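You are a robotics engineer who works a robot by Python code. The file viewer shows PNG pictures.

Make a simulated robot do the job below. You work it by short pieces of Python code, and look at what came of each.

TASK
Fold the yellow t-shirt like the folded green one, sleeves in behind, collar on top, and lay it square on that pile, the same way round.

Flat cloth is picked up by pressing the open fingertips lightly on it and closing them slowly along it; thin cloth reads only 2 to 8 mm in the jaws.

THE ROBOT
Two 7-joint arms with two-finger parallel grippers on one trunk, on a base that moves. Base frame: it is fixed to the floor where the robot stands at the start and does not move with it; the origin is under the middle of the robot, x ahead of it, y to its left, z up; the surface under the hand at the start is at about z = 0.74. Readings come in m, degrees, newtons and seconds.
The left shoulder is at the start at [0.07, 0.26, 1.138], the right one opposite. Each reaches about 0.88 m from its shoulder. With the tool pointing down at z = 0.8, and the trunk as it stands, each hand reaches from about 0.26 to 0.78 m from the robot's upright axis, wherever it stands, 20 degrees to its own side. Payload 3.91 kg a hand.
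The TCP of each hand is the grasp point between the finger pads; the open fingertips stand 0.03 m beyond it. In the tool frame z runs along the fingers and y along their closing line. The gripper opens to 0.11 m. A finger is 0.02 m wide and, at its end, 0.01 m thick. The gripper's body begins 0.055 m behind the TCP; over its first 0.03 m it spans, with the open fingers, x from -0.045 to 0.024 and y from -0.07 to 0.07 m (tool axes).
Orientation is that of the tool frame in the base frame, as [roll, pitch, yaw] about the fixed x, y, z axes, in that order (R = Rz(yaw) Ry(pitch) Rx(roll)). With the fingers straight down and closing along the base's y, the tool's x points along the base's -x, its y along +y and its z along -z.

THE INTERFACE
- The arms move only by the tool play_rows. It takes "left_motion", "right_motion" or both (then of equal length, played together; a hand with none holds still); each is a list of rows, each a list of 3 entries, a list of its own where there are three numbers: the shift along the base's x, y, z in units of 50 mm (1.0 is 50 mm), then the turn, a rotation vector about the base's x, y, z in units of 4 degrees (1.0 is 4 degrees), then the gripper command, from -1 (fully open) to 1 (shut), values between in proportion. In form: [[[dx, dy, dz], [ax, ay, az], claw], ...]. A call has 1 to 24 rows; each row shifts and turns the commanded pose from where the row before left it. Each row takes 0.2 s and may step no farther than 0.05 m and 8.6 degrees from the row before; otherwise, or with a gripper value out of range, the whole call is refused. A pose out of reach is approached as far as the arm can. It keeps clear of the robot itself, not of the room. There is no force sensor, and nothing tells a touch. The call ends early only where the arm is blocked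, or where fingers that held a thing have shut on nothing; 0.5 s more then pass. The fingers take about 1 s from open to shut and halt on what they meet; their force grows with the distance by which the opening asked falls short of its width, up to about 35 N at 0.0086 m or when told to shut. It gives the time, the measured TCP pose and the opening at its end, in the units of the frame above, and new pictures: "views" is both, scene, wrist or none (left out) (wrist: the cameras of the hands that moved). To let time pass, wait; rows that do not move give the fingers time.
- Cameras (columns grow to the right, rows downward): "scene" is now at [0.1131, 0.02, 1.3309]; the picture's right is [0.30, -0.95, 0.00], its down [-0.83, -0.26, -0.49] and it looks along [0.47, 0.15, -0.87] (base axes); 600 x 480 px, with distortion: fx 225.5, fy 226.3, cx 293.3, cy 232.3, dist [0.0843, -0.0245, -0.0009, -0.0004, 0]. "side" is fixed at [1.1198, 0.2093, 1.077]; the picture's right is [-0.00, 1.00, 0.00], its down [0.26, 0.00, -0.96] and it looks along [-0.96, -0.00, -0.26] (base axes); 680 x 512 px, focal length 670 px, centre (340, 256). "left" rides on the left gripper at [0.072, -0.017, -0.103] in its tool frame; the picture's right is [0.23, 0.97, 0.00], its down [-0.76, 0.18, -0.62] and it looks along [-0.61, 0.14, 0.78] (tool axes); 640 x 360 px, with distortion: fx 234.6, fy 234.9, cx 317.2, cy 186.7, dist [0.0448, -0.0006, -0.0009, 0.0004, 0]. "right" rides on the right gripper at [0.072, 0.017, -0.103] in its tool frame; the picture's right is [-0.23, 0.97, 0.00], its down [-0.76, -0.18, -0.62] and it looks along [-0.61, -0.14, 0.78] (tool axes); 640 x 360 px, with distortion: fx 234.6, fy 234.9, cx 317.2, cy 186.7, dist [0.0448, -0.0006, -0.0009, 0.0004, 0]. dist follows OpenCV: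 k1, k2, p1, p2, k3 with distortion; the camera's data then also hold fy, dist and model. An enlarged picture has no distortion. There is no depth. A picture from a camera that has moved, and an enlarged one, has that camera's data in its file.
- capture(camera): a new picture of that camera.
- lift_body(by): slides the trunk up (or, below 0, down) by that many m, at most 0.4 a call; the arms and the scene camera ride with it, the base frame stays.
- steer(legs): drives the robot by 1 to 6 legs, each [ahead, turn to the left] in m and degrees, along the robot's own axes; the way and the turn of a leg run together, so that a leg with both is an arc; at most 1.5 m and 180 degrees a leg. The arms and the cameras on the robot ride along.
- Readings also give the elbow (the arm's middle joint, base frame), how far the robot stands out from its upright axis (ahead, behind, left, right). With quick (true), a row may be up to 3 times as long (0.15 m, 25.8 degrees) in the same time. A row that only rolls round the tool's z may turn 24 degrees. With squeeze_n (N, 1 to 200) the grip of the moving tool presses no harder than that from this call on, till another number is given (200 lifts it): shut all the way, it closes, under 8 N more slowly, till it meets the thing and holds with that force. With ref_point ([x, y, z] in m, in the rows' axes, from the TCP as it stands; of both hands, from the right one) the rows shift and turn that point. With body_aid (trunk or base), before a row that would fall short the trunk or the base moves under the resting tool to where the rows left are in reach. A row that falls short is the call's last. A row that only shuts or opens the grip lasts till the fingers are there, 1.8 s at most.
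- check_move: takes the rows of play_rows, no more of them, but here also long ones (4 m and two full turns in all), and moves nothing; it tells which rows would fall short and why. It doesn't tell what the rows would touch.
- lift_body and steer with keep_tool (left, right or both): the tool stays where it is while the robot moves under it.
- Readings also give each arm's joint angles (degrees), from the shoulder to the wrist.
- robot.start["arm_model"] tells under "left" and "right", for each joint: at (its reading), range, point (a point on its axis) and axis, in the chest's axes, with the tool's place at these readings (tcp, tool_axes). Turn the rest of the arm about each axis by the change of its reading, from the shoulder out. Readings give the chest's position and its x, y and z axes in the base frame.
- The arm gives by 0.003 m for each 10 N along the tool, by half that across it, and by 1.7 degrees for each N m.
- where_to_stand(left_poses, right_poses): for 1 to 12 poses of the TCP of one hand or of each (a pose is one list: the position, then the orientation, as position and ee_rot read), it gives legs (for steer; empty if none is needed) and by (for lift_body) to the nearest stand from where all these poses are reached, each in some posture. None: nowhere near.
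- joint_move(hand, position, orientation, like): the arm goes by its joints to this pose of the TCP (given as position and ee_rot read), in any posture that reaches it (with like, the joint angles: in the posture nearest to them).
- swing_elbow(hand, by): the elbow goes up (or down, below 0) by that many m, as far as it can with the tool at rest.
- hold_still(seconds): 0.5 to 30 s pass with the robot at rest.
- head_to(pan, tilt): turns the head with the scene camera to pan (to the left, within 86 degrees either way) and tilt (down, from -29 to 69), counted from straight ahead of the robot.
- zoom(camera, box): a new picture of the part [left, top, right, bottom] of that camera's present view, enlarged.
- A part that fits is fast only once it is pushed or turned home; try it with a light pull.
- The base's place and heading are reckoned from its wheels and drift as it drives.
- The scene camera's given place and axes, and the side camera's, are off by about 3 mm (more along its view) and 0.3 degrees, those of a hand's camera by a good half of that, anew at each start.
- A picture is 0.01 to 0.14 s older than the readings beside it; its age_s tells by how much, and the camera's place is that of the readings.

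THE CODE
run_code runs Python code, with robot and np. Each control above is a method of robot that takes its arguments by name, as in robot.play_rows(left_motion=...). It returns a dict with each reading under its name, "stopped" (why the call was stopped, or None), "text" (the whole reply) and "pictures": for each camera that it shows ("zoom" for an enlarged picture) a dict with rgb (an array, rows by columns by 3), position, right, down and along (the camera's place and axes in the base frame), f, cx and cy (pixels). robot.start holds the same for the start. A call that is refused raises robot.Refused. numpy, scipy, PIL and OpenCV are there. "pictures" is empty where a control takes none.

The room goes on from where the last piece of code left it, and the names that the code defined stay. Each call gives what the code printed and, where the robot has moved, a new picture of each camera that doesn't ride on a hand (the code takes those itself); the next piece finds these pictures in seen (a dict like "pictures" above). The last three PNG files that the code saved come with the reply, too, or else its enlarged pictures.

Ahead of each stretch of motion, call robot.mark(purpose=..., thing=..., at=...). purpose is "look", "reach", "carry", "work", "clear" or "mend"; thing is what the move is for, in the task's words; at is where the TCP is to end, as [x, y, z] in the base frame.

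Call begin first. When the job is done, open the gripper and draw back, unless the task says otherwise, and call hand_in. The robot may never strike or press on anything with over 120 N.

Request:
begin()

```text
The code runs in /workdir/runs/start0.
time_s: 0.0
left_position: [0.4733, 0.4211, 1.0059]
left_ee_rot: [180.0, 0.1, -180.0]
left_opening: 0.11
left_joint angles: [-34.8, 137.6, 25.4, 110.1, -57.8, 28.2, 143.5]
left_elbow: [0.257, 0.506, 1.359]
right_position: [0.4572, -0.0066, 1.0151]
right_ee_rot: [179.9, 0.0, 180.0]
right_opening: 0.11
right_joint angles: [139.5, -7.0, -132.5, 105.0, -31.1, 36.7, -157.4]
right_elbow: [0.328, -0.191, 1.408]
trunk travel left (down, up): [-0.648, 0.292]
robot x, y, heading: [0.0025, -0.0018, 0.1]
stands out: [0.53, 0.28, 0.59, 0.32]
chest position: [0.0002, 0.0002, 1.1377]
chest axes: [[1.0, 0.0, -0.0002], [0.0, 1.0, -0.0002], [0.0002, 0.0002, 1.0]]
head pan, tilt: [17.5, 60.7]
at 0 s; pictures: scene, side
```

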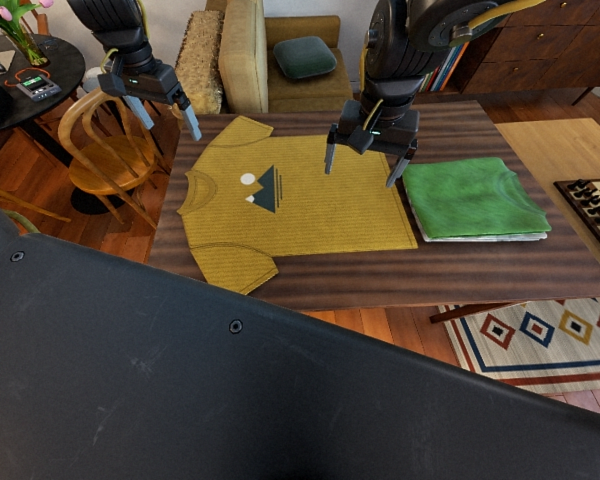

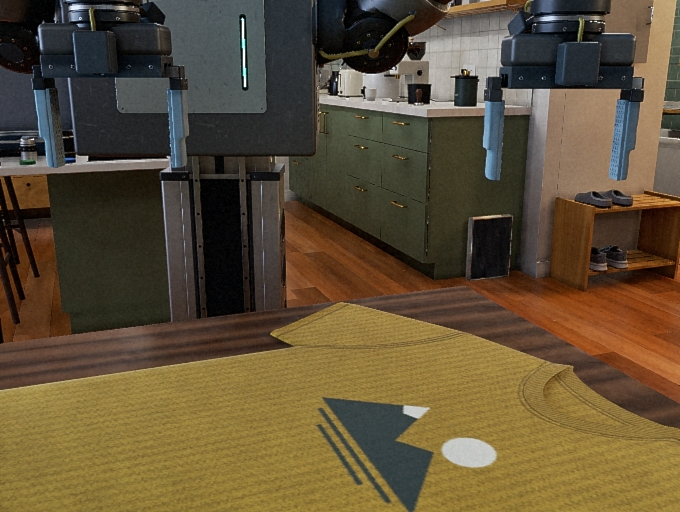

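```python
from PIL import Image
import cv2
print(robot.start.keys())
print({k:(v if k!='rgb' else v.shape) for k,v in robot.start['pictures']['scene'].items()})
z1=robot.zoom(camera='scene', box=[380,130,580,280])
z2=robot.zoom(camera='scene', box=[150,90,450,320])
Image.fromarray(z1['pictures']['zoom']['rgb']).save('z1.png')
Image.fromarray(z2['pictures']['zoom']['rgb']).save('z2.png')
print({k:(v if k!='rgb' else v.shape) for k,v in z1['pictures']['zoom'].items()})
print(robot.start['arm_model'])
```

```text
dict_keys(['stopped', 'text', 'time_s', 'left_position', 'left_ee_rot', 'left_opening', 'left_joint angles', 'left_elbow', 'right_position', 'right_ee_rot', 'right_opening', 'right_joint angles', 'right_elbow', 'trunk travel left (down, up)', 'robot x, y, heading', 'stands out', 'chest position', 'chest axes', 'head pan, tilt', 'pictures', 'arm_model'])
{'position': array([0.1131, 0.02  , 1.3309]), 'right': array([ 3.003e-01, -9.538e-01,  1.000e-04]), 'down': array([-0.8318, -0.262 , -0.4894]), 'along': array([ 0.4669,  0.1469, -0.872 ]), 'f': 225.5, 'cx': 293.3, 'cy': 232.3, 'fy': 226.3, 'dist': array([ 0.0843, -0.0245, -0.0009, -0.0004,  0.    ]), 'model': 'radial', 'age_s': 0.031, 'rgb': (480, 600, 3)}
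{'position': array([0.1131, 0.02  , 1.3309]), 'right': array([ 3.003e-01, -9.538e-01,  1.000e-04]), 'down': array([-0.8318, -0.262 , -0.4894]), 'along': array([ 0.4669,  0.1469, -0.872 ]), 'f': 736.8, 'cx': -276.3, 'cy': 324.9, 'age_s': 0.031, 'rgb': (479, 600, 3)}
{'left': {'at': [-34.77, 137.58, 25.4, 110.13, -57.78, 28.22, 143.48], 'range': [[-66.0, 170.0], [-23.0, 147.0], [-147.0, 147.0], [2.0, 144.0], [-84.0, 84.0], [-115.0, 115.0], [-172.0, 172.0]], 'point': [[0.0698, 0.1876, 0.0001], [0.0698, 0.2599, 0.0001], [0.1176, 0.3365, 0.069], [0.2572, 0.5053, 0.2211], [0.4432, 0.3987, 0.1269], [0.4727, 0.4206, 0.0586], [0.4728, 0.4206, 0.0036]], 'axis': [[0.0, -1.0, -0.0002], [0.8215, 0.0001, -0.5702], [-0.4209, -0.6745, -0.6066], [0.0049, 0.667, -0.745], [-0.7074, -0.5243, -0.474], [-0.5953, 0.8035, -0.0003], [-0.0012, -0.0006, 1.0]], 'slides': [False, False, False, False, False, False, False], 'tcp': [0.473, 0.4207, -0.1314], 'tool_axes': [[-1.0, -0.0003, -0.0012], [-0.0003, 1.0, 0.0006], [0.0012, 0.0006, -1.0]]}, 'right': {'at': [139.54, -7.0, -132.49, 105.01, -31.14, 36.69, -157.36], 'range': [[-66.0, 170.0], [-23.0, 147.0], [-147.0, 147.0], [2.0, 144.0], [-84.0, 84.0], [-115.0, 115.0], [-172.0, 172.0]], 'point': [[0.0698, -0.188, 0.0], [0.0698, -0.2604, 0.0], [0.1429, -0.2466, 0.0858], [0.3276, -0.1916, 0.2701], [0.414, -0.0253, 0.1298], [0.4568, -0.0074, 0.0676], [0.4568, -0.0072, 0.0126]], 'axis': [[0.0, -1.0, -0.0002], [0.761, 0.0001, -0.6488], [0.644, 0.1218, 0.7553], [-0.6146, 0.6703, 0.4159], [0.74, 0.3072, 0.5984], [-0.3847, 0.9231, 0.0019], [0.0003, 0.0021, -1.0]], 'slides': [False, False, False, False, False, False, False], 'tcp': [0.4568, -0.007, -0.1224], 'tool_axes': [[-1.0, 0.0004, -0.0003], [0.0004, 1.0, 0.0021], [0.0003, 0.0021, -1.0]]}}
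at 0 s; pictures: z1.png, z2.png
```

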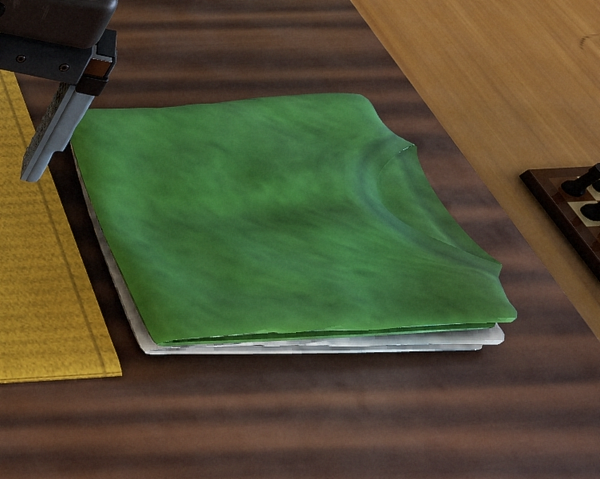

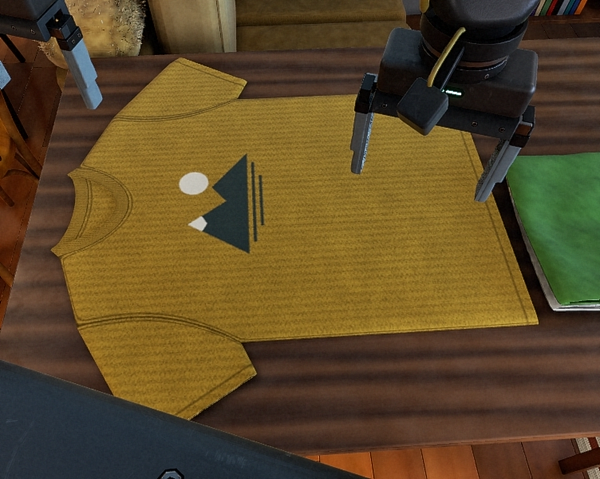

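```python
def proj(cam,P):
    P=np.atleast_2d(np.array(P,float)); d=P-cam['position']
    x=d@cam['right']; y=d@cam['down']; z=d@cam['along']
    x=x/z; y=y/z
    if 'dist' in cam and cam['dist'] is not None:
        k1,k2,p1,p2,k3=cam['dist']; r2=x*x+y*y
        rad=1+k1*r2+k2*r2**2+k3*r2**3
        xd=x*rad+2*p1*x*y+p2*(r2+2*x*x); yd=y*rad+p1*(r2+2*y*y)+2*p2*x*y
        bad=(r2>3.2)|(z<=0)
        x,y=xd,yd
    else: bad=z<=0
    u=cam['f']*x+cam['cx']; v=cam.get('fy',cam['f'])*y+cam['cy']
    u[bad]=-1e4; v[bad]=-1e4
    return np.stack([u,v],1)
def ray(cam,u,v):
    K=np.array([[cam['f'],0,cam['cx']],[0,cam.get('fy',cam['f']),cam['cy']],[0,0,1]])
    if 'dist' in cam and cam['dist'] is not None:
        p=cv2.undistortPointsIter(np.array([[[u,v]]],float),K,np.array(cam['dist'],float),None,None,(3,100,1e-9))[0,0]
    else: p=[(u-cam['cx'])/cam['f'],(v-cam['cy'])/cam.get('fy',cam['f'])]
    d=cam['right']*p[0]+cam['down']*p[1]+cam['along']
    return d/np.linalg.norm(d)
def bp(cam,u,v,z=0.74):
    d=ray(cam,u,v); t=(z-cam['position'][2])/d[2]
    return cam['position']+t*d
def tri(obs):
    A=np.zeros((3,3));b=np.zeros(3)
    for cam,u,v in obs:
        d=ray(cam,u,v);M=np.eye(3)-np.outer(d,d);A+=M;b+=M@cam['position']
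    p=np.linalg.solve(A,b)
    return p,[np.linalg.norm(np.cross(p-c['position'],ray(c,u,v))) for c,u,v in obs]
def ortho(cams,z=0.74,xr=(0.1,1.15),yr=(-0.75,0.75),s=700,grid=0.1):
    if isinstance(cams,dict): cams=[cams]
    H=int((xr[1]-xr[0])*s);W=int((yr[1]-yr[0])*s)
    X=xr[1]-(np.arange(H)+.0)/s;Y=yr[1]-(np.arange(W)+.0)/s
    XX,YY=np.meshgrid(X,Y,indexing='ij')
    P=np.stack([XX.ravel(),YY.ravel(),np.full(XX.size,z)],1)
    out=np.zeros((H,W,3),np.uint8)
    for cam in cams:
        uv=proj(cam,P).astype(np.float32).reshape(H,W,2)
        im=cv2.remap(cam['rgb'],uv[...,0],uv[...,1],cv2.INTER_CUBIC)
        h,w=cam['rgb'].shape[:2]
        m=(uv[...,0]>0)&(uv[...,0]<w-1)&(uv[...,1]>0)&(uv[...,1]<h-1)
        out[m]=im[m]
    if grid:
        ov=out.copy()
        for x in np.arange(np.ceil(xr[0]/grid)*grid,xr[1],grid):
            r=int(round((xr[1]-x)*s));cv2.line(ov,(0,r),(W,r),(255,255,255),1);cv2.putText(out,'%.2f'%x,(2,r-2),0,0.4,(0,255,255),1);cv2.putText(ov,'%.2f'%x,(2,r-2),0,0.4,(0,255,255),1)
        for y in np.arange(np.ceil(yr[0]/grid)*grid,yr[1],grid):
            c=int(round((yr[1]-y)*s));cv2.line(ov,(c,0),(c,H),(255,255,255),1);cv2.putText(out,'%.2f'%y,(c+2,12),0,0.4,(0,255,255),1);cv2.putText(ov,'%.2f'%y,(c+2,12),0,0.4,(0,255,255),1)
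        out=cv2.addWeighted(out,0.7,ov,0.3,0)
    return out
def save(im,n): Image.fromarray(im).save(n)
S0=robot.start['pictures']['scene']; D0=robot.start['pictures']['side']
Z1=z1['pictures']['zoom'];Z2=z2['pictures']['zoom']
save(ortho([S0,Z2,Z1]),'o1.png')
save(ortho([D0]),'o2.png')
L0=robot.capture(camera='left')['pictures']['left'];R0=robot.capture(camera='right')['pictures']['right']
save(np.vstack([L0['rgb'],R0['rgb']]),'w.png')
```

```text
at 0 s; pictures: o1.png, o2.png, w.png
```

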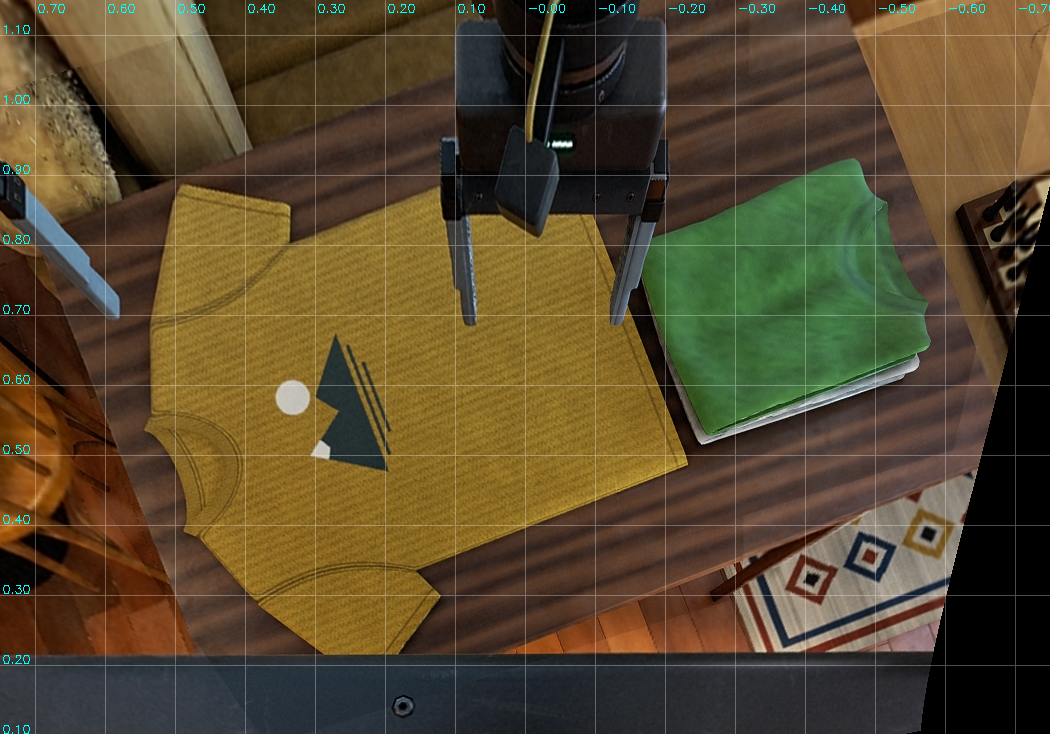

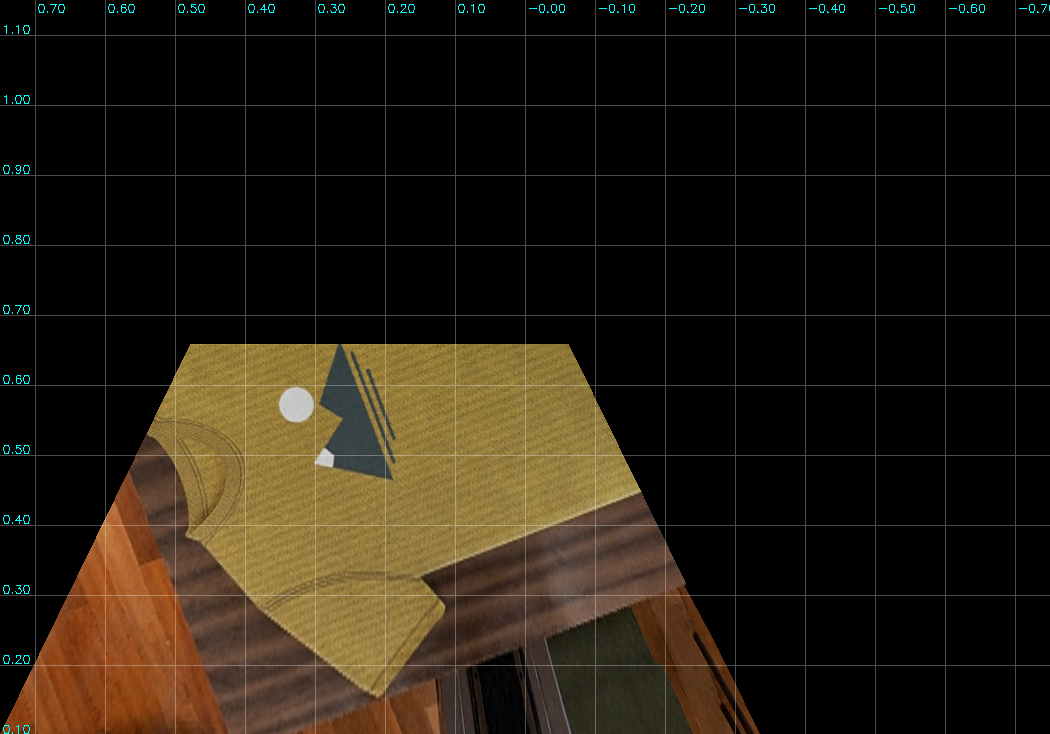

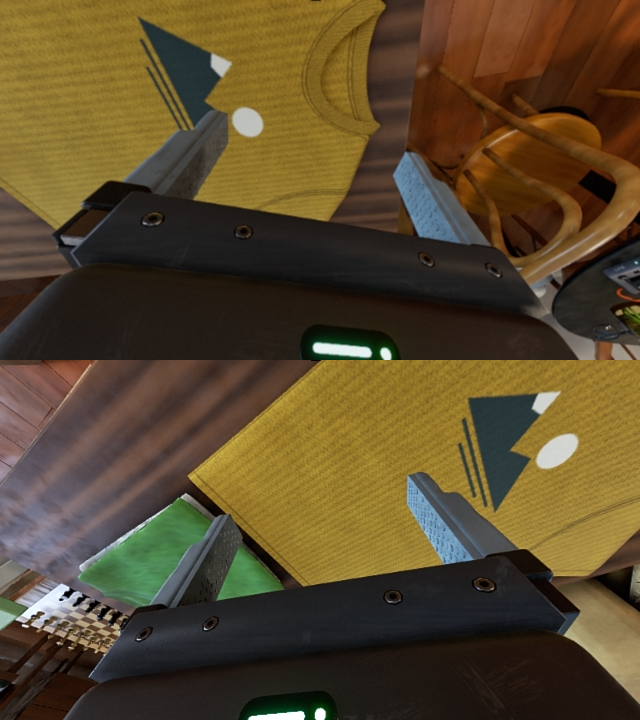

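```python
a=robot.zoom(camera='side', box=[490,340,680,480])['pictures']['zoom']
b=robot.zoom(camera='side', box=[250,280,480,400])['pictures']['zoom']
c=robot.zoom(camera='right', box=[60,80,320,270])['pictures']['zoom']
save(a['rgb'],'a.png');save(b['rgb'],'b.png');save(c['rgb'],'c.png')
```

```text
at 0 s; pictures: a.png, b.png, c.png
```

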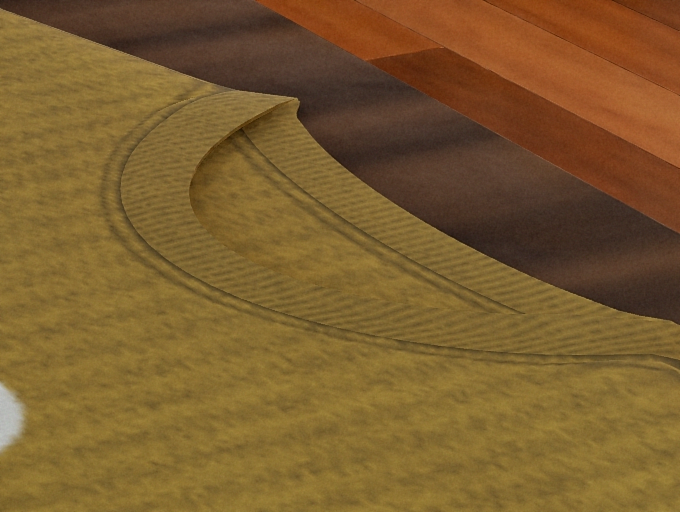

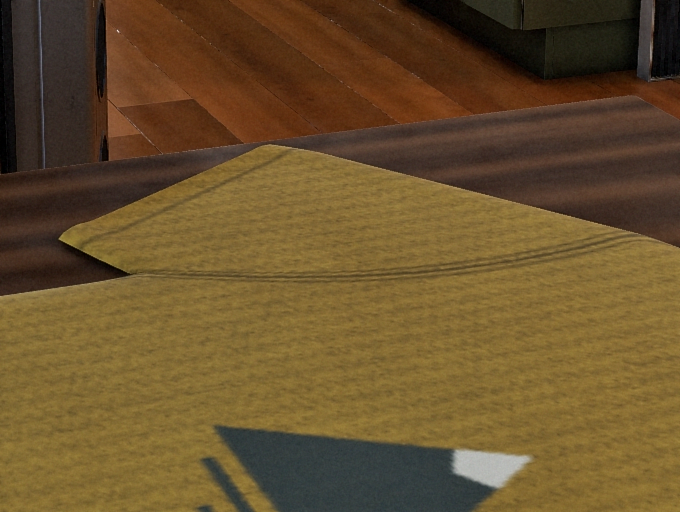

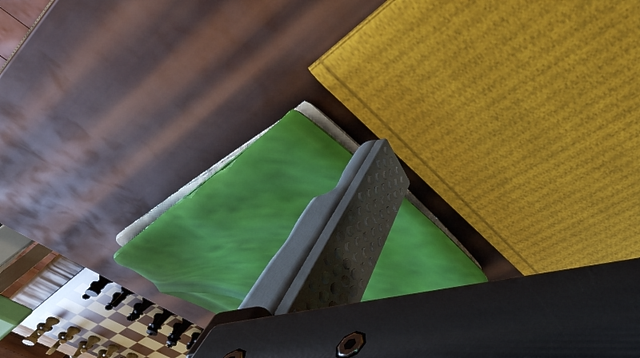

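```python
d=robot.zoom(camera='scene', box=[460,170,560,250])['pictures']['zoom']
e=robot.zoom(camera='scene', box=[390,180,490,260])['pictures']['zoom']
f=robot.zoom(camera='left', box=[260,0,440,160])['pictures']['zoom']
save(d['rgb'],'d.png');save(e['rgb'],'e.png');save(f['rgb'],'f.png')
```

```text
at 0 s; pictures: d.png, e.png, f.png
```

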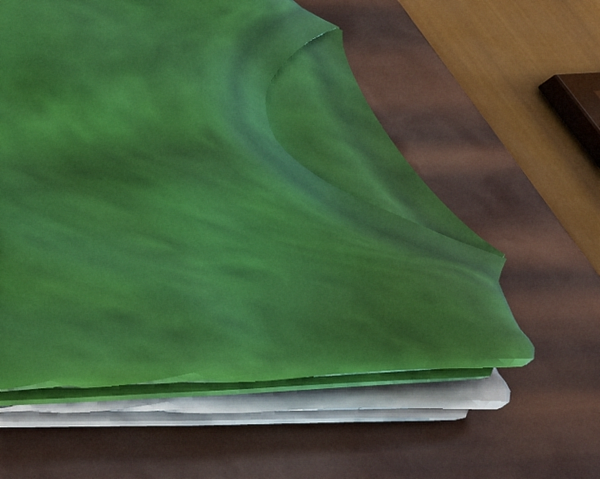

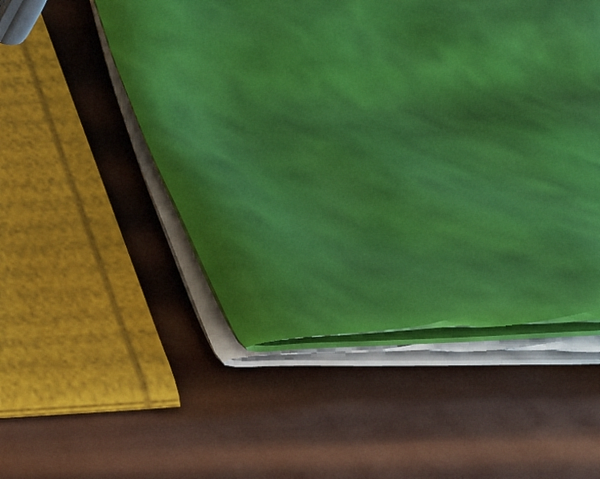

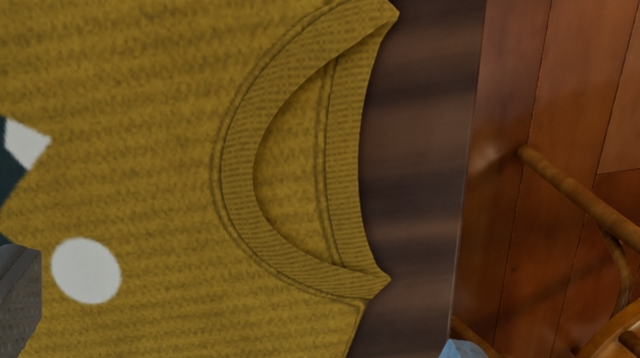

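```python
def blob(cam,P,r=0.04):
    uv=proj(cam,P)[0]; im=cam['rgb'].astype(float)
    m=((im[...,2]>0.7*im[...,0])&(im.mean(2)>120)).astype(np.uint8)
    n,lab,st,ce=cv2.connectedComponentsWithStats(m)
    i=np.argmin([np.linalg.norm(c-uv) if st[k,4]>20 else 1e9 for k,c in enumerate(ce)])
    return (cam,*ce[i])
P=[0.578,0.33,0.745]
obs=[blob(c_,P) for c_ in (Z2,D0,L0,R0)]
print([o[1:] for o in obs])
print('sun',tri(obs)); print(tri(obs[2:]),tri(obs[:2]),tri([obs[1],obs[2]]),tri([obs[0],obs[2]]))
print('hem corner',tri([(e,180,406),(c,308,68)]))
print('white corner',tri([(e,226,366),(c,304,101)]))
print('green corner',tri([(e,246,347),(c,294,109)]))
print('green corner2',tri([(d,533,360),(c,114,256)]))
print('white corner2',tri([(d,509,398),(c,117,238)]))
print('collar pt near',tri([(a,298,99),(f,399,15),(Z2,51,250)]))
```

```text
[(np.float64(193.15068493150685), np.float64(182.9491193737769)), (np.float64(468.6813953488372), np.float64(452.1162790697674)), (np.float64(247.2008547008547), np.float64(121.73219373219374)), (np.float64(556.704356846473), np.float64(90.84854771784232))]
sun (array([0.57853165, 0.32875769, 0.74449829]), [np.float64(0.001213656483657386), np.float64(0.0028959265334132897), np.float64(0.0004258689063420968), np.float64(0.0013674380172740473)])
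(array([0.57800692, 0.3294339 , 0.74576116]), [np.float64(1.1338668782959001e-06), np.float64(1.1338668784640565e-06)]) (array([0.57864877, 0.32802072, 0.74410357]), [np.float64(0.002054243295396209), np.float64(0.0020542432953962694)]) (array([0.57902338, 0.32752488, 0.74305913]), [np.float64(0.0013837041791735282), np.float64(0.001383704179173469)]) (array([0.57795356, 0.32945664, 0.74575824]), [np.float64(5.372421129878042e-05), np.float64(5.3724211298831916e-05)])
hem corner (array([ 0.48573204, -0.23086043,  0.7398362 ]), [np.float64(0.0015721508558105694), np.float64(0.001572150855810574)])
white corner (array([ 0.51189875, -0.24942086,  0.74327469]), [np.float64(0.0015675866282539982), np.float64(0.001567586628253973)])
green corner (array([ 0.50971391, -0.24752754,  0.76500603]), [np.float64(0.002025670340271949), np.float64(0.002025670340272089)])
green corner2 (array([ 0.62559172, -0.54550709,  0.76767259]), [np.float64(0.0037075892321784794), np.float64(0.0037075892321785284)])
white corner2 (array([ 0.61496267, -0.54774101,  0.74994584]), [np.float64(0.004455561875144476), np.float64(0.00445556187514432)])
collar pt near (array([0.39190938, 0.48590774, 0.74184461]), [np.float64(0.0016988655720586684), np.float64(0.0023899586363824604), np.float64(0.0012062185463310882)])
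at 0 s; pictures: none, as the robot has not moved
```

```python
th=np.radians(21.4)
U=np.array([np.sin(th),-np.cos(th),0]);V=np.array([np.cos(th),np.sin(th),0]);Zv=np.array([0,0,1.])
O=np.array([0.47,0.513,0])
def W(u,v,z): return O+u*U+v*V+z*Zv
def toS(p): d=np.array(p)-O; return np.array([d@U,d@V,p[2]])
def orthoS(cams,z=0.745,ur=(-0.15,1.25),vr=(-0.5,0.5),s=800,grid=0.1):
    if isinstance(cams,dict): cams=[cams]
    H=int((vr[1]-vr[0])*s);Wd=int((ur[1]-ur[0])*s)
    vv=vr[1]-np.arange(H)/s;uu=ur[0]+np.arange(Wd)/s
    VV,UU=np.meshgrid(vv,uu,indexing='ij')
    P=O+UU.reshape(-1,1)*U+VV.reshape(-1,1)*V+z*Zv
    out=np.zeros((H,Wd,3),np.uint8)
    for cam in cams:
        uv=proj(cam,P).astype(np.float32).reshape(H,Wd,2)
        im=cv2.remap(cam['rgb'],uv[...,0],uv[...,1],cv2.INTER_CUBIC)
        h,w=cam['rgb'].shape[:2]
        m=(uv[...,0]>0)&(uv[...,0]<w-1)&(uv[...,1]>0)&(uv[...,1]<h-1)
        out[m]=im[m]
    if grid:
        ov=out.copy()
        for x in np.arange(np.ceil(vr[0]/grid)*grid,vr[1],grid):
            r=int(round((vr[1]-x)*s));cv2.line(ov,(0,r),(Wd,r),(255,255,255),1)
            for q in(out,ov):cv2.putText(q,'%.2f'%x,(2,r-2),0,0.4,(0,255,255),1)
        for y in np.arange(np.ceil(ur[0]/grid)*grid,ur[1],grid):
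            c_=int(round((y-ur[0])*s));cv2.line(ov,(c_,0),(c_,H),(255,255,255),1)
            for q in(out,ov):cv2.putText(q,'%.2f'%y,(c_+2,12),0,0.4,(0,255,255),1)
        out=cv2.addWeighted(out,0.7,ov,0.3,0)
    return out
save(orthoS([S0,Z2,Z1]),'o1.png')
save(orthoS([S0,Z1],z=0.768,ur=(0.65,1.2),vr=(-0.3,0.25),s=1400,grid=0.05),'o2.png')
save(orthoS([D0]),'o3.png')
print(toS([0,0,0]))
```

```text
[ 0.30613954 -0.62477802  0.        ]
at 0 s; pictures: o1.png, o2.png, o3.png
```

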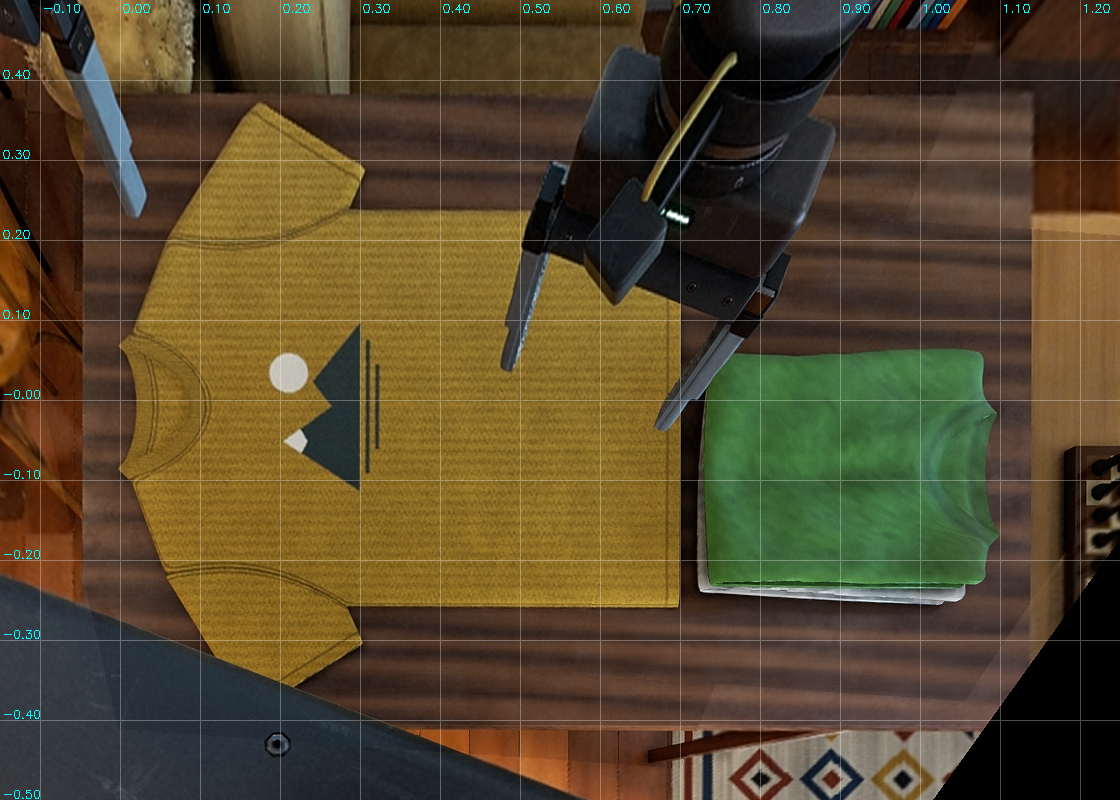

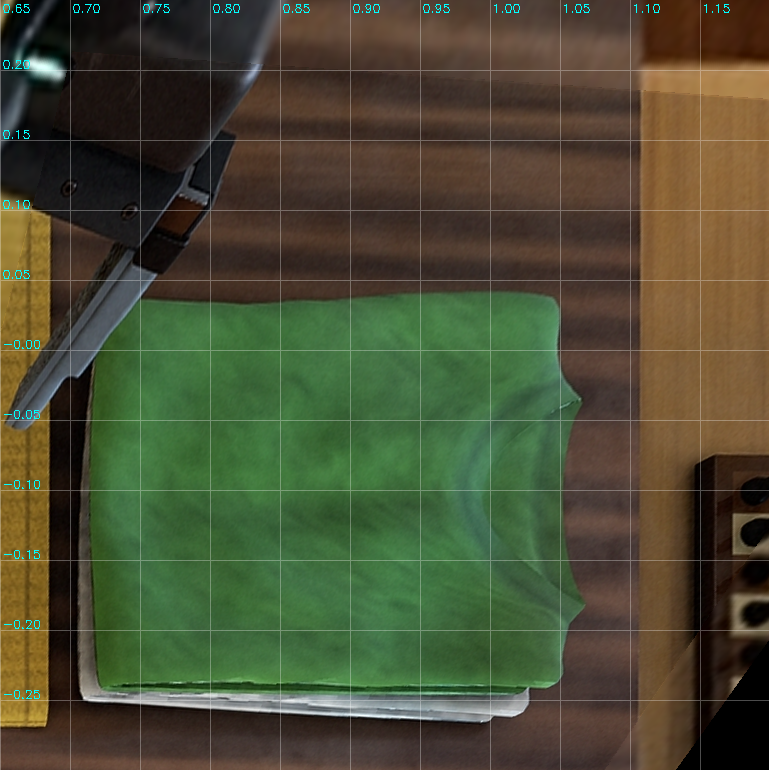

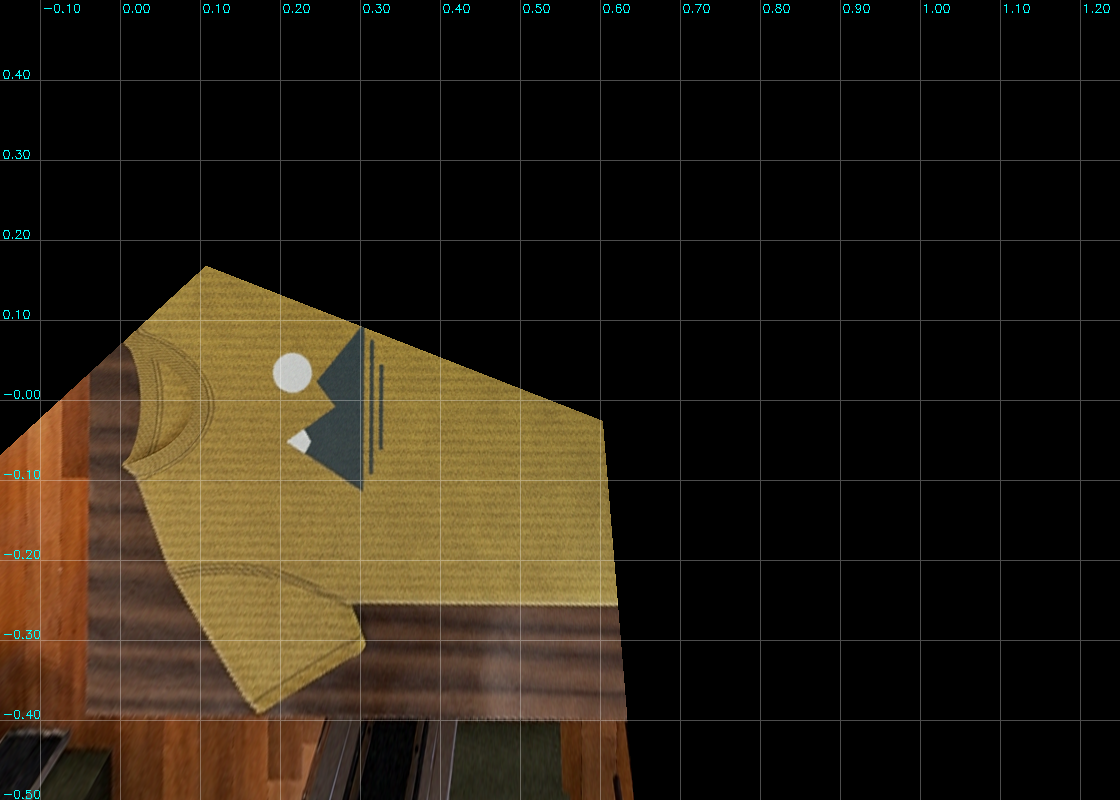

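```python
import time
from scipy.spatial.transform import Rotation as Rot
from scipy.optimize import least_squares
AM=robot.start['arm_model']
def fk(h,q,full=False):
    m=AM[h];R=np.eye(3);t=np.zeros(3);pts=[];axs=[]
    for i in range(7):
        a_=np.array(m['axis'][i]);a_=a_/np.linalg.norm(a_);p=np.array(m['point'][i])
        pts.append(R@p+t);axs.append(R@a_)
        Ri=Rot.from_rotvec(a_*np.radians(q[i]-m['at'][i])).as_matrix()
        t=t+R@(p-Ri@p);R=R@Ri
    P=R@np.array(m['tcp'])+t;T=R@np.array(m['tool_axes']).T
    return (P,T,np.array(pts),np.array(axs)) if full else (P,T)
print('leg foot',toS(bp(S0,432,320,0)))
for h in('left','right'):
    print(h,[np.round(x,3) for x in fk(h,np.zeros(7),True)])
g=robot.zoom(camera='side', box=[40,100,380,356])['pictures']['zoom'];save(g['rgb'],'g.png')
print([m for m in dir(robot) if not m.startswith('_')])
r=robot.check_move(left_motion=[[[0,0,-1],[0,0,-22.5],0]],right_motion=[[[0,0,-1],[0,0,-22.5],0]])
print(r)
```

```text
leg foot [ 1.09110758 -0.35920012  0.        ]
left [array([ 0.07 ,  0.26 , -0.878]), array([[-1., -0.,  0.],
       [-0.,  1.,  0.],
       [-0.,  0., -1.]]), array([[ 0.07 ,  0.188,  0.   ],
       [ 0.07 ,  0.26 ,  0.   ],
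       [ 0.07 ,  0.26 , -0.113],
       [ 0.101,  0.26 , -0.378],
       [ 0.07 ,  0.26 , -0.61 ],
       [ 0.07 ,  0.26 , -0.688],
       [ 0.07 ,  0.26 , -0.743]]), array([[ 0., -1., -0.],
       [ 1., -0.,  0.],
       [-0., -0.,  1.],
       [-0., -1., -0.],
       [ 1., -0.,  0.],
       [-0., -1., -0.],
       [-0., -0.,  1.]])]
right [array([ 0.07 , -0.26 , -0.878]), array([[-1.,  0.,  0.],
       [ 0.,  1.,  0.],
       [-0.,  0., -1.]]), array([[ 0.07 , -0.188,  0.   ],
       [ 0.07 , -0.26 , -0.   ],
       [ 0.07 , -0.26 , -0.114],
       [ 0.101, -0.26 , -0.378],
       [ 0.07 , -0.26 , -0.61 ],
       [ 0.07 , -0.26 , -0.688],
       [ 0.07 , -0.26 , -0.743]]), array([[ 0., -1., -0.],
       [-1., -0., -0.],
       [ 0.,  0., -1.],
       [-0., -1., -0.],
       [-1.,  0., -0.],
       [-0., -1., -0.],
       [ 0.,  0., -1.]])]
['Refused', 'start']
{'stopped': None, 'text': 'every row is in reach', 'every row is in reach': '', 'pictures': {}}
at 0 s; pictures: scene, side, g.png
```

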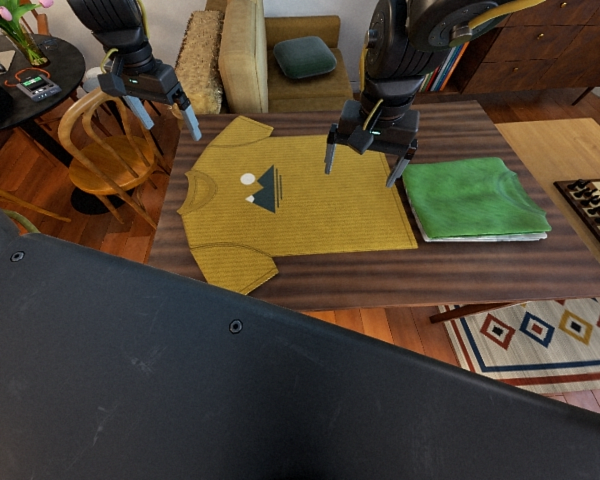

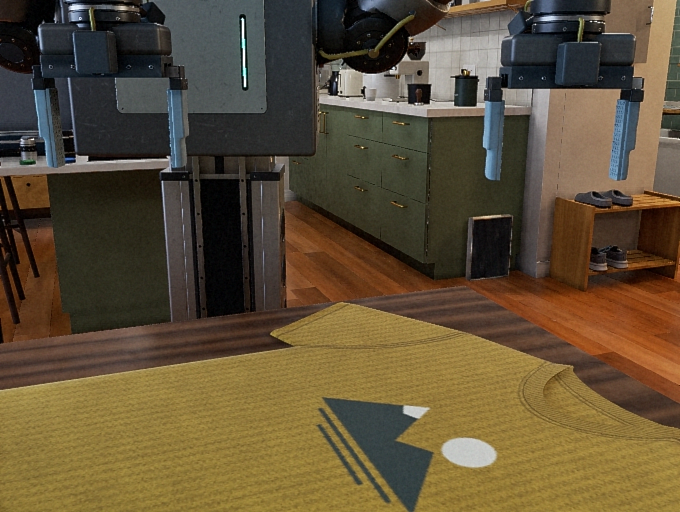

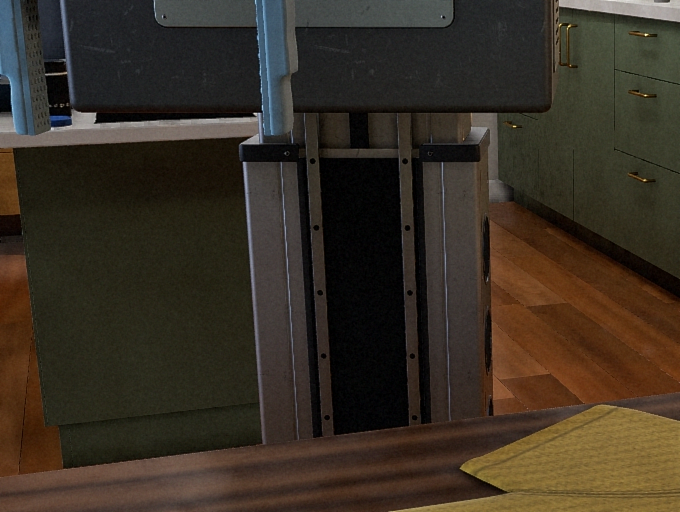

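```python
def Rz(d): return Rot.from_euler('z',d,degrees=True).as_matrix()
def Rax(ax,d): return Rot.from_rotvec(np.array(ax,float)/np.linalg.norm(ax)*np.radians(d)).as_matrix()
def Rdown(xdir):
    x=np.array(xdir,float);x/=np.linalg.norm(x);z=np.array([0,0,-1.]);return np.stack([x,np.cross(z,x),z],1)
def lean(R,toward,deg):
    # fingers lean to point along 'toward' by deg
    return Rax(np.cross([0,0,-1.],toward),deg)@R
def eul(R): return Rot.from_matrix(R).as_euler('xyz',degrees=True)
def pose_of(r,h): return np.array(r[h+'_position']),Rot.from_euler('xyz',r[h+'_ee_rot'],degrees=True).as_matrix()
def claw(w): return float(np.clip(1-2*w/0.11,-1,1))
def rows_from(p0,R0,seq):
    out=[]
    for p,R,w in seq:
        out.append([list(map(float,(p-p0)/0.05)),list(map(float,np.degrees(Rot.from_matrix(R@R0.T).as_rotvec())/4)),claw(w)])
        p0,R0=p,R
    return out
def emu(stand,p,R,dz=0):
    # pose as seen by a robot standing at (u,v,turn left of square)
    B=W(stand[0],stand[1],0);Q=Rz(21.4+stand[2]).T
    return Q@(p-B)-np.array([0,0,dz]),Q@R
def tip(u,v,z,R): return W(u,v,z)-0.03*R[:,2]
last=robot.start
def chk(L,Rr,show=True):
    kw={}
    if L: kw['left_motion']=rows_from(*pose_of(last,'left'),[(p,R,0.05) for p,R in L])
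    if Rr: kw['right_motion']=rows_from(*pose_of(last,'right'),[(p,R,0.05) for p,R in Rr])
    try: t=robot.check_move(**kw)['text']
    except robot.Refused as ex: t='REF '+str(ex)
    if show: print(t)
    return t
st=(0.54,-0.57,0)
def side_path(u,xd):
    R=Rdown(xd);o=[]
    for v,z,t in [(-0.149,0.80,0),(-0.149,0.74,0),(0.09,1.0,0),(-0.21,0.75,30),(-0.22,0.83,25),(0.07,0.82,0),(0.07,0.74,0),(-0.16,1.0,0),(0.09,0.75,-10)]:
        Rt=lean(R,V,t);o.append(emu(st,tip(u,v,z,Rt),Rt))
    return o
for nm,xd in(('-U',-U),('+U',U)):
    print('left',nm);chk(side_path(0.06,xd),None)
    print('right',nm);chk(None,side_path(0.68,xd))
```

```text
left -U
left hand would fall short: row 3, 6, 7, 8, 9 (row 3: joint 1, 2, 5 at its end (1 is at the shoulder); short by 0.055 m and 0.0 degrees; another posture of the arm reaches the last pose; with body_aid the robot looks for a place from which the rows are in reach)
right -U
right hand would fall short: row 5, 9 (row 5: joint 2, 3, 4, 5 at its end (1 is at the shoulder); short by 0.081 m and 4.0 degrees; another posture of the arm reaches the last pose; with body_aid the robot looks for a place from which the rows are in reach)
left +U
left hand would fall short: row 1, 2, 3, 4, 5, 6, 7, 8, 9 (row 1: joint 7 at its end (1 is at the shoulder); short by 0.119 m and 55.0 degrees; another posture of the arm reaches the last pose; with body_aid the robot looks for a place from which the rows are in reach)
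right +U
right hand would fall short: row 1, 2, 3, 4, 5, 6, 7, 8, 9 (row 1: joint 3, 7 at its end (1 is at the shoulder); short by 0.181 m and 70.0 degrees; another posture of the arm reaches the last pose; with body_aid the robot looks for a place from which the rows are in reach)
at 0 s; pictures: scene, side
```

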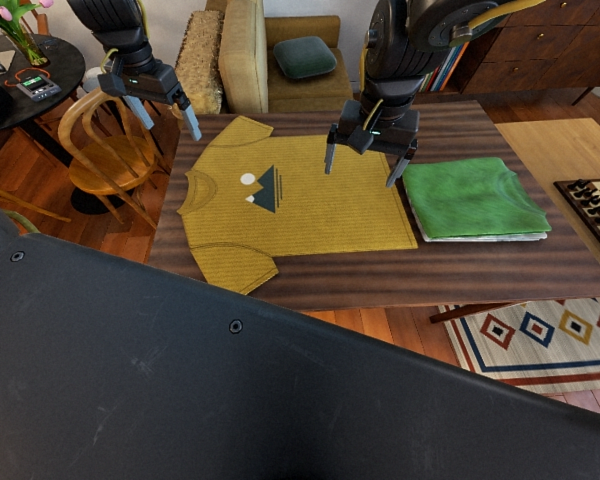

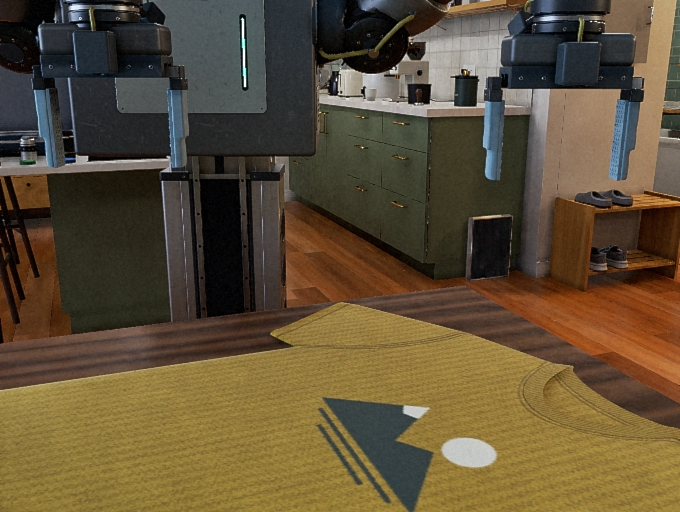

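```python
ZERO={h:fk(h,np.zeros(7),True) for h in('left','right')}
LIM=np.array(AM['left']['range'],float)
def skew(a): return np.array([[0,-a[2],a[1]],[a[2],0,-a[0]],[-a[1],a[0],0]])
KK={h:[(skew(a_),skew(a_)@skew(a_)) for a_ in ZERO[h][3]] for h in ZERO}
def fkj(h,q):
    P0,T0,pts,axs=ZERO[h];R=np.eye(3);t=np.zeros(3);ps=np.zeros((7,3));as_=np.zeros((7,3))
    qr=np.radians(q);s=np.sin(qr);c_=np.cos(qr)
    for i in range(7):
        ps[i]=R@pts[i]+t;as_[i]=R@axs[i]
        Ri=np.eye(3)+s[i]*KK[h][i][0]+(1-c_[i])*KK[h][i][1]
        R=R@Ri;t=ps[i]-R@pts[i]
    P=R@P0+t
    J=np.vstack([np.cross(as_,P-ps).T,as_.T*0.3])
    return P,R@T0,J,ps
def rv(M):
    w=np.array([M[2,1]-M[1,2],M[0,2]-M[2,0],M[1,0]-M[0,1]])/2;s=np.linalg.norm(w);c_=(np.trace(M)-1)/2
    return w if s<1e-9 else w/s*np.arctan2(s,c_)
def margin(q): return float(np.min(np.minimum(q-LIM[:,0],LIM[:,1]-q)))
def ikstep(h,q,P,R,n=12,null=1.0):
    q=np.array(q,float)
    for it in range(n):
        p,T,J,ps=fkj(h,q);e_=np.r_[P-p,0.3*rv(R@T.T)]
        lo=q-LIM[:,0];hi=LIM[:,1]-q
        g_=(np.exp(-lo/12)-np.exp(-hi/12))*0.15*null*(it<n-3)
        wt=np.ones(7)
        for k in range(3):
            Jw=J*wt;Ji=Jw.T@np.linalg.inv(Jw@Jw.T+1e-5*np.eye(6))
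            dq=wt*(Ji@e_+(np.eye(7)-Ji@Jw)@g_)
            m=np.abs(dq).max()
            if m>0.25:dq*=0.25/m
            qn=q+np.degrees(dq);bad=((qn<LIM[:,0])|(qn>LIM[:,1]))&(wt>0)&(np.minimum(lo,hi)<0.5)
            if not bad.any():break
            wt[bad]=0
        q=np.clip(qn,LIM[:,0],LIM[:,1])
    p,T,J,ps=fkj(h,q)
    return q,np.linalg.norm(np.r_[P-p,0.3*rv(R@T.T)]),ps
def interp(a,b,t): return a[0]+(b[0]-a[0])*t,Rot.from_rotvec(rv(b[1]@a[1].T)*t).as_matrix()@a[1]
CH=np.array([0,0,1.1377])
def track(h,q,poses,ch=CH):
    p,T,_,_=fkj(h,q);cur=(p+ch,T);out=[]
    for b in poses:
        n=int(max(np.linalg.norm(b[0]-cur[0])/0.05,np.linalg.norm(rv(b[1]@cur[1].T))/0.2))+1
        we=0;mm=999
        for i in range(1,n+1):
            P,R=interp(cur,b,i/n);q,err,ps=ikstep(h,q,P-ch,R,n=8);we=max(we,err);mm=min(mm,margin(q))
        out.append((q.copy(),we,mm,ps[3]+ch));cur=b
    return out
def rep(o):
    for q,e_,m,el in o: print('   ',np.round(q).astype(int),'err %.3f margin %.0f'%(e_,m),'elbow',np.round(el,2))
t0=time.time()
for st in [(0.54,-0.57,0),(0.48,-0.55,0)]:
  for dz in(-0.1,0,0.1):
    for h,u in(('left',0.06),('right',0.68)):
        o=track(h,np.array(AM[h]['at']),side_path(u,-U),CH+[0,0,dz])
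        print(st,dz,h,[('%.3f/%.0f'%(x[1],x[2])) for x in o])
print(time.time()-t0)
st=(0.54,-0.57,0)
rep(track('left',np.array(AM['left']['at']),side_path(0.06,-U)))
rep(track('right',np.array(AM['right']['at']),side_path(0.68,-U)))
```

```text
(0.54, -0.57, 0) -0.1 left ['0.000/11', '0.000/21', '0.063/0', '0.019/0', '0.016/0', '0.011/0', '0.024/0', '0.000/0', '0.072/0']
(0.54, -0.57, 0) -0.1 right ['0.000/18', '0.000/19', '0.027/0', '0.042/0', '0.049/0', '0.009/0', '0.000/16', '0.000/19', '0.013/0']
(0.54, -0.57, 0) 0 left ['0.000/12', '0.000/4', '0.036/0', '0.000/2', '0.000/4', '0.032/0', '0.075/0', '0.031/0', '0.110/0']
(0.54, -0.57, 0) 0 right ['0.000/18', '0.000/22', '0.000/9', '0.003/0', '0.032/0', '0.000/1', '0.000/19', '0.000/18', '0.023/0']
(0.54, -0.57, 0) 0.1 left ['0.013/0', '0.078/0', '0.044/0', '0.061/0', '0.004/0', '0.088/0', '0.150/0', '0.101/0', '0.174/0']
(0.54, -0.57, 0) 0.1 right ['0.000/18', '0.000/22', '0.000/17', '0.002/0', '0.000/0', '0.000/11', '0.000/18', '0.000/16', '0.060/0']
(0.48, -0.55, 0) -0.1 left ['0.000/11', '0.000/18', '0.052/0', '0.063/0', '0.075/0', '0.005/0', '0.016/0', '0.000/1', '0.061/0']
(0.48, -0.55, 0) -0.1 right ['0.000/11', '0.000/12', '0.000/0', '0.081/0', '0.089/0', '0.045/0', '0.000/18', '0.000/18', '0.000/7']
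(0.48, -0.55, 0) 0 left ['0.000/11', '0.000/2', '0.022/0', '0.000/3', '0.031/0', '0.023/0', '0.066/0', '0.023/0', '0.100/0']
(0.48, -0.55, 0) 0 right ['0.000/15', '0.000/18', '0.000/14', '0.035/0', '0.098/0', '0.028/0', '0.000/20', '0.000/11', '0.000/7']
(0.48, -0.55, 0) 0.1 left ['0.013/0', '0.083/0', '0.044/0', '0.099/0', '0.054/0', '0.080/0', '0.142/0', '0.095/0', '0.165/0']
(0.48, -0.55, 0) 0.1 right ['0.000/17', '0.000/21', '0.000/17', '0.016/0', '0.019/0', '0.000/4', '0.000/23', '0.000/8', '0.016/0']
1.0818047523498535
    [-51 127  15 113 -44   6  47] err 0.000 margin 12 elbow [0.27 0.56 1.26]
    [-62 129  15 109 -36   2  46] err 0.000 margin 4 elbow [0.3  0.55 1.23]
    [-66 147  55  47 -84  29  10] err 0.036 margin 0 elbow [0.38 0.45 1.26]
    [-41  71  22 131 -52 -35  13] err 0.000 margin 2 elbow [0.02 0.62 1.03]
    [-46  79  44 140 -75 -23  37] err 0.000 margin 4 elbow [0.05 0.64 1.09]
    [-66 147  20  71 -36  33  44] err 0.032 margin 0 elbow [0.38 0.46 1.24]
    [-66 147  11  80 -21  25  52] err 0.075 margin 0 elbow [0.37 0.46 1.24]
    [-19 131  14 116 -63  29  45] err 0.031 margin 0 elbow [0.18 0.54 1.37]
    [-66 147  15  75 -30  33  48] err 0.110 margin 0 elbow [0.38 0.46 1.24]
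    [ 106   15 -124  121  -57   -1  -79] err 0.000 margin 18 elbow [ 0.43 -0.34  1.23]
    [  97   15 -125  116  -57   -8  -83] err 0.000 margin 22 elbow [ 0.44 -0.33  1.17]
    [ 119   -3 -138   53  -68   52 -127] err 0.000 margin 9 elbow [ 0.41 -0.22  1.3 ]
    [  94  -23 -147  144  -84  -51   -3] err 0.003 margin 0 elbow [ 0.41 -0.1   1.13]
    [ 124  -23 -147  144  -37  -35  -37] err 0.032 margin 0 elbow [ 0.37 -0.1   1.31]
    [ 102    4 -129   64  -60   27 -118] err 0.000 margin 1 elbow [ 0.44 -0.26  1.2 ]
    [  92    3 -128   56  -58   22 -121] err 0.000 margin 19 elbow [ 0.45 -0.26  1.13]
    [ 131   21 -112  126  -63   28  -76] err 0.000 margin 18 elbow [ 0.35 -0.37  1.37]
    [  87  -11 -147   25  -62   57 -132] err 0.023 margin 0 elbow [ 0.44 -0.17  1.09]
at 0 s; pictures: none, as the robot has not moved
```

```python
rng=np.random.default_rng(0)
def sols(h,pose,ch,n=60):
    out=[]
    for i in range(n):
        q=rng.uniform(LIM[:,0],LIM[:,1]);q,err,ps=ikstep(h,q,pose[0]-ch,pose[1],n=60)
        if err<1e-3 and all(np.abs(q-o).max()>25 for o in out): out.append(q)
    return out
def scan(h,path,ch,n=50,top=3):
    res=[]
    for q in sols(h,path[0],ch,n):
        o=track(h,q,path,ch);res.append((max(x[1] for x in o),-min(x[2] for x in o),min(x[3][2] for x in o),q,o))
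    res.sort(key=lambda r:(round(r[0],3),r[1]))
    for r in res[:top]: print('   ',h,'err %.3f marg %.0f elbz %.2f'%(r[0],-r[1],r[2]),np.round(r[3]).astype(int))
    return res
for st in [(0.54,-0.57,0),(0.45,-0.57,0)]:
  for dz in(0,0.08):
    print(st,dz)
    for h,u in(('left',0.06),('right',0.68)):
      for nm,xd in(('-U',-U),('+U',U)):
        print('  ',nm);scan(h,side_path(u,xd),CH+[0,0,dz],top=2)
```

```text
(0.54, -0.57, 0) 0
   -U
    left err 0.047 marg 0 elbz 1.11 [109   1 125 112  50   5  70]
    left err 0.051 marg 0 elbz 1.11 [ 108   68 -124  111  -71    0   41]
   +U
    left err 0.047 marg 0 elbz 1.11 [ 106    0  122  112   55    4 -109]
    left err 0.049 marg 0 elbz 1.10 [ 108   68 -125  111  -71    0 -139]
   -U
    right err 0.032 marg 0 elbz 1.09 [ 105   16 -121  121  -60   -1  -79]
   +U
    right err 0.032 marg 0 elbz 1.09 [ 105   16 -122  121  -59   -1  101]
(0.54, -0.57, 0) 0.08
   -U
    left err 0.060 marg 0 elbz 1.11 [  89   66 -115  104  -64   -7   36]
    left err 0.070 marg 0 elbz 1.11 [ 94   0 124 105  56  -4  77]
   +U
    left err 0.060 marg 0 elbz 1.12 [  84   67 -108  104  -67   -8 -145]
    left err 0.070 marg 0 elbz 1.11 [  95    1  126  105   54   -4 -104]
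   -U
    right err 0.049 marg 0 elbz 1.13 [  92   16 -122  114  -60  -10  -85]
   +U
    right err 0.048 marg 0 elbz 1.13 [  92   16 -122  114  -60  -10   95]
(0.45, -0.57, 0) 0
   -U
    left err 0.027 marg 0 elbz 1.10 [109 -12 128 121  51   0  77]
    left err 0.031 marg 0 elbz 1.08 [ 107   57 -124  120  -68   -2   60]
   +U
    left err 0.027 marg 0 elbz 1.10 [ 109  -12  129  121   51    0 -103]
    left err 0.031 marg 0 elbz 1.08 [ 107   57 -124  120  -68   -2 -120]
   -U
    right err 0.061 marg 0 elbz 1.10 [ 105   31 -123  125  -62   -4  -91]
   +U
    right err 0.061 marg 0 elbz 1.10 [ 105   31 -123  125  -62   -4   89]
(0.45, -0.57, 0) 0.08
   -U
    left err 0.049 marg 0 elbz 1.14 [  91   56 -120  113  -63  -10   54]
    left err 0.053 marg 0 elbz 1.13 [ 96 -12 129 114  53  -8  83]
   +U
    left err 0.050 marg 0 elbz 1.14 [  89   57 -116  113  -65  -11 -126]
    left err 0.053 marg 0 elbz 1.13 [ 96 -12 129 114  53  -8 -97]
   -U
    right err 0.035 marg 0 elbz 1.11 [  91   31 -121  118  -62  -13  -97]
   +U
    right err 0.034 marg 0 elbz 1.11 [  91   31 -121  118  -62  -13   83]
at 0 s; pictures: none, as the robot has not moved
```

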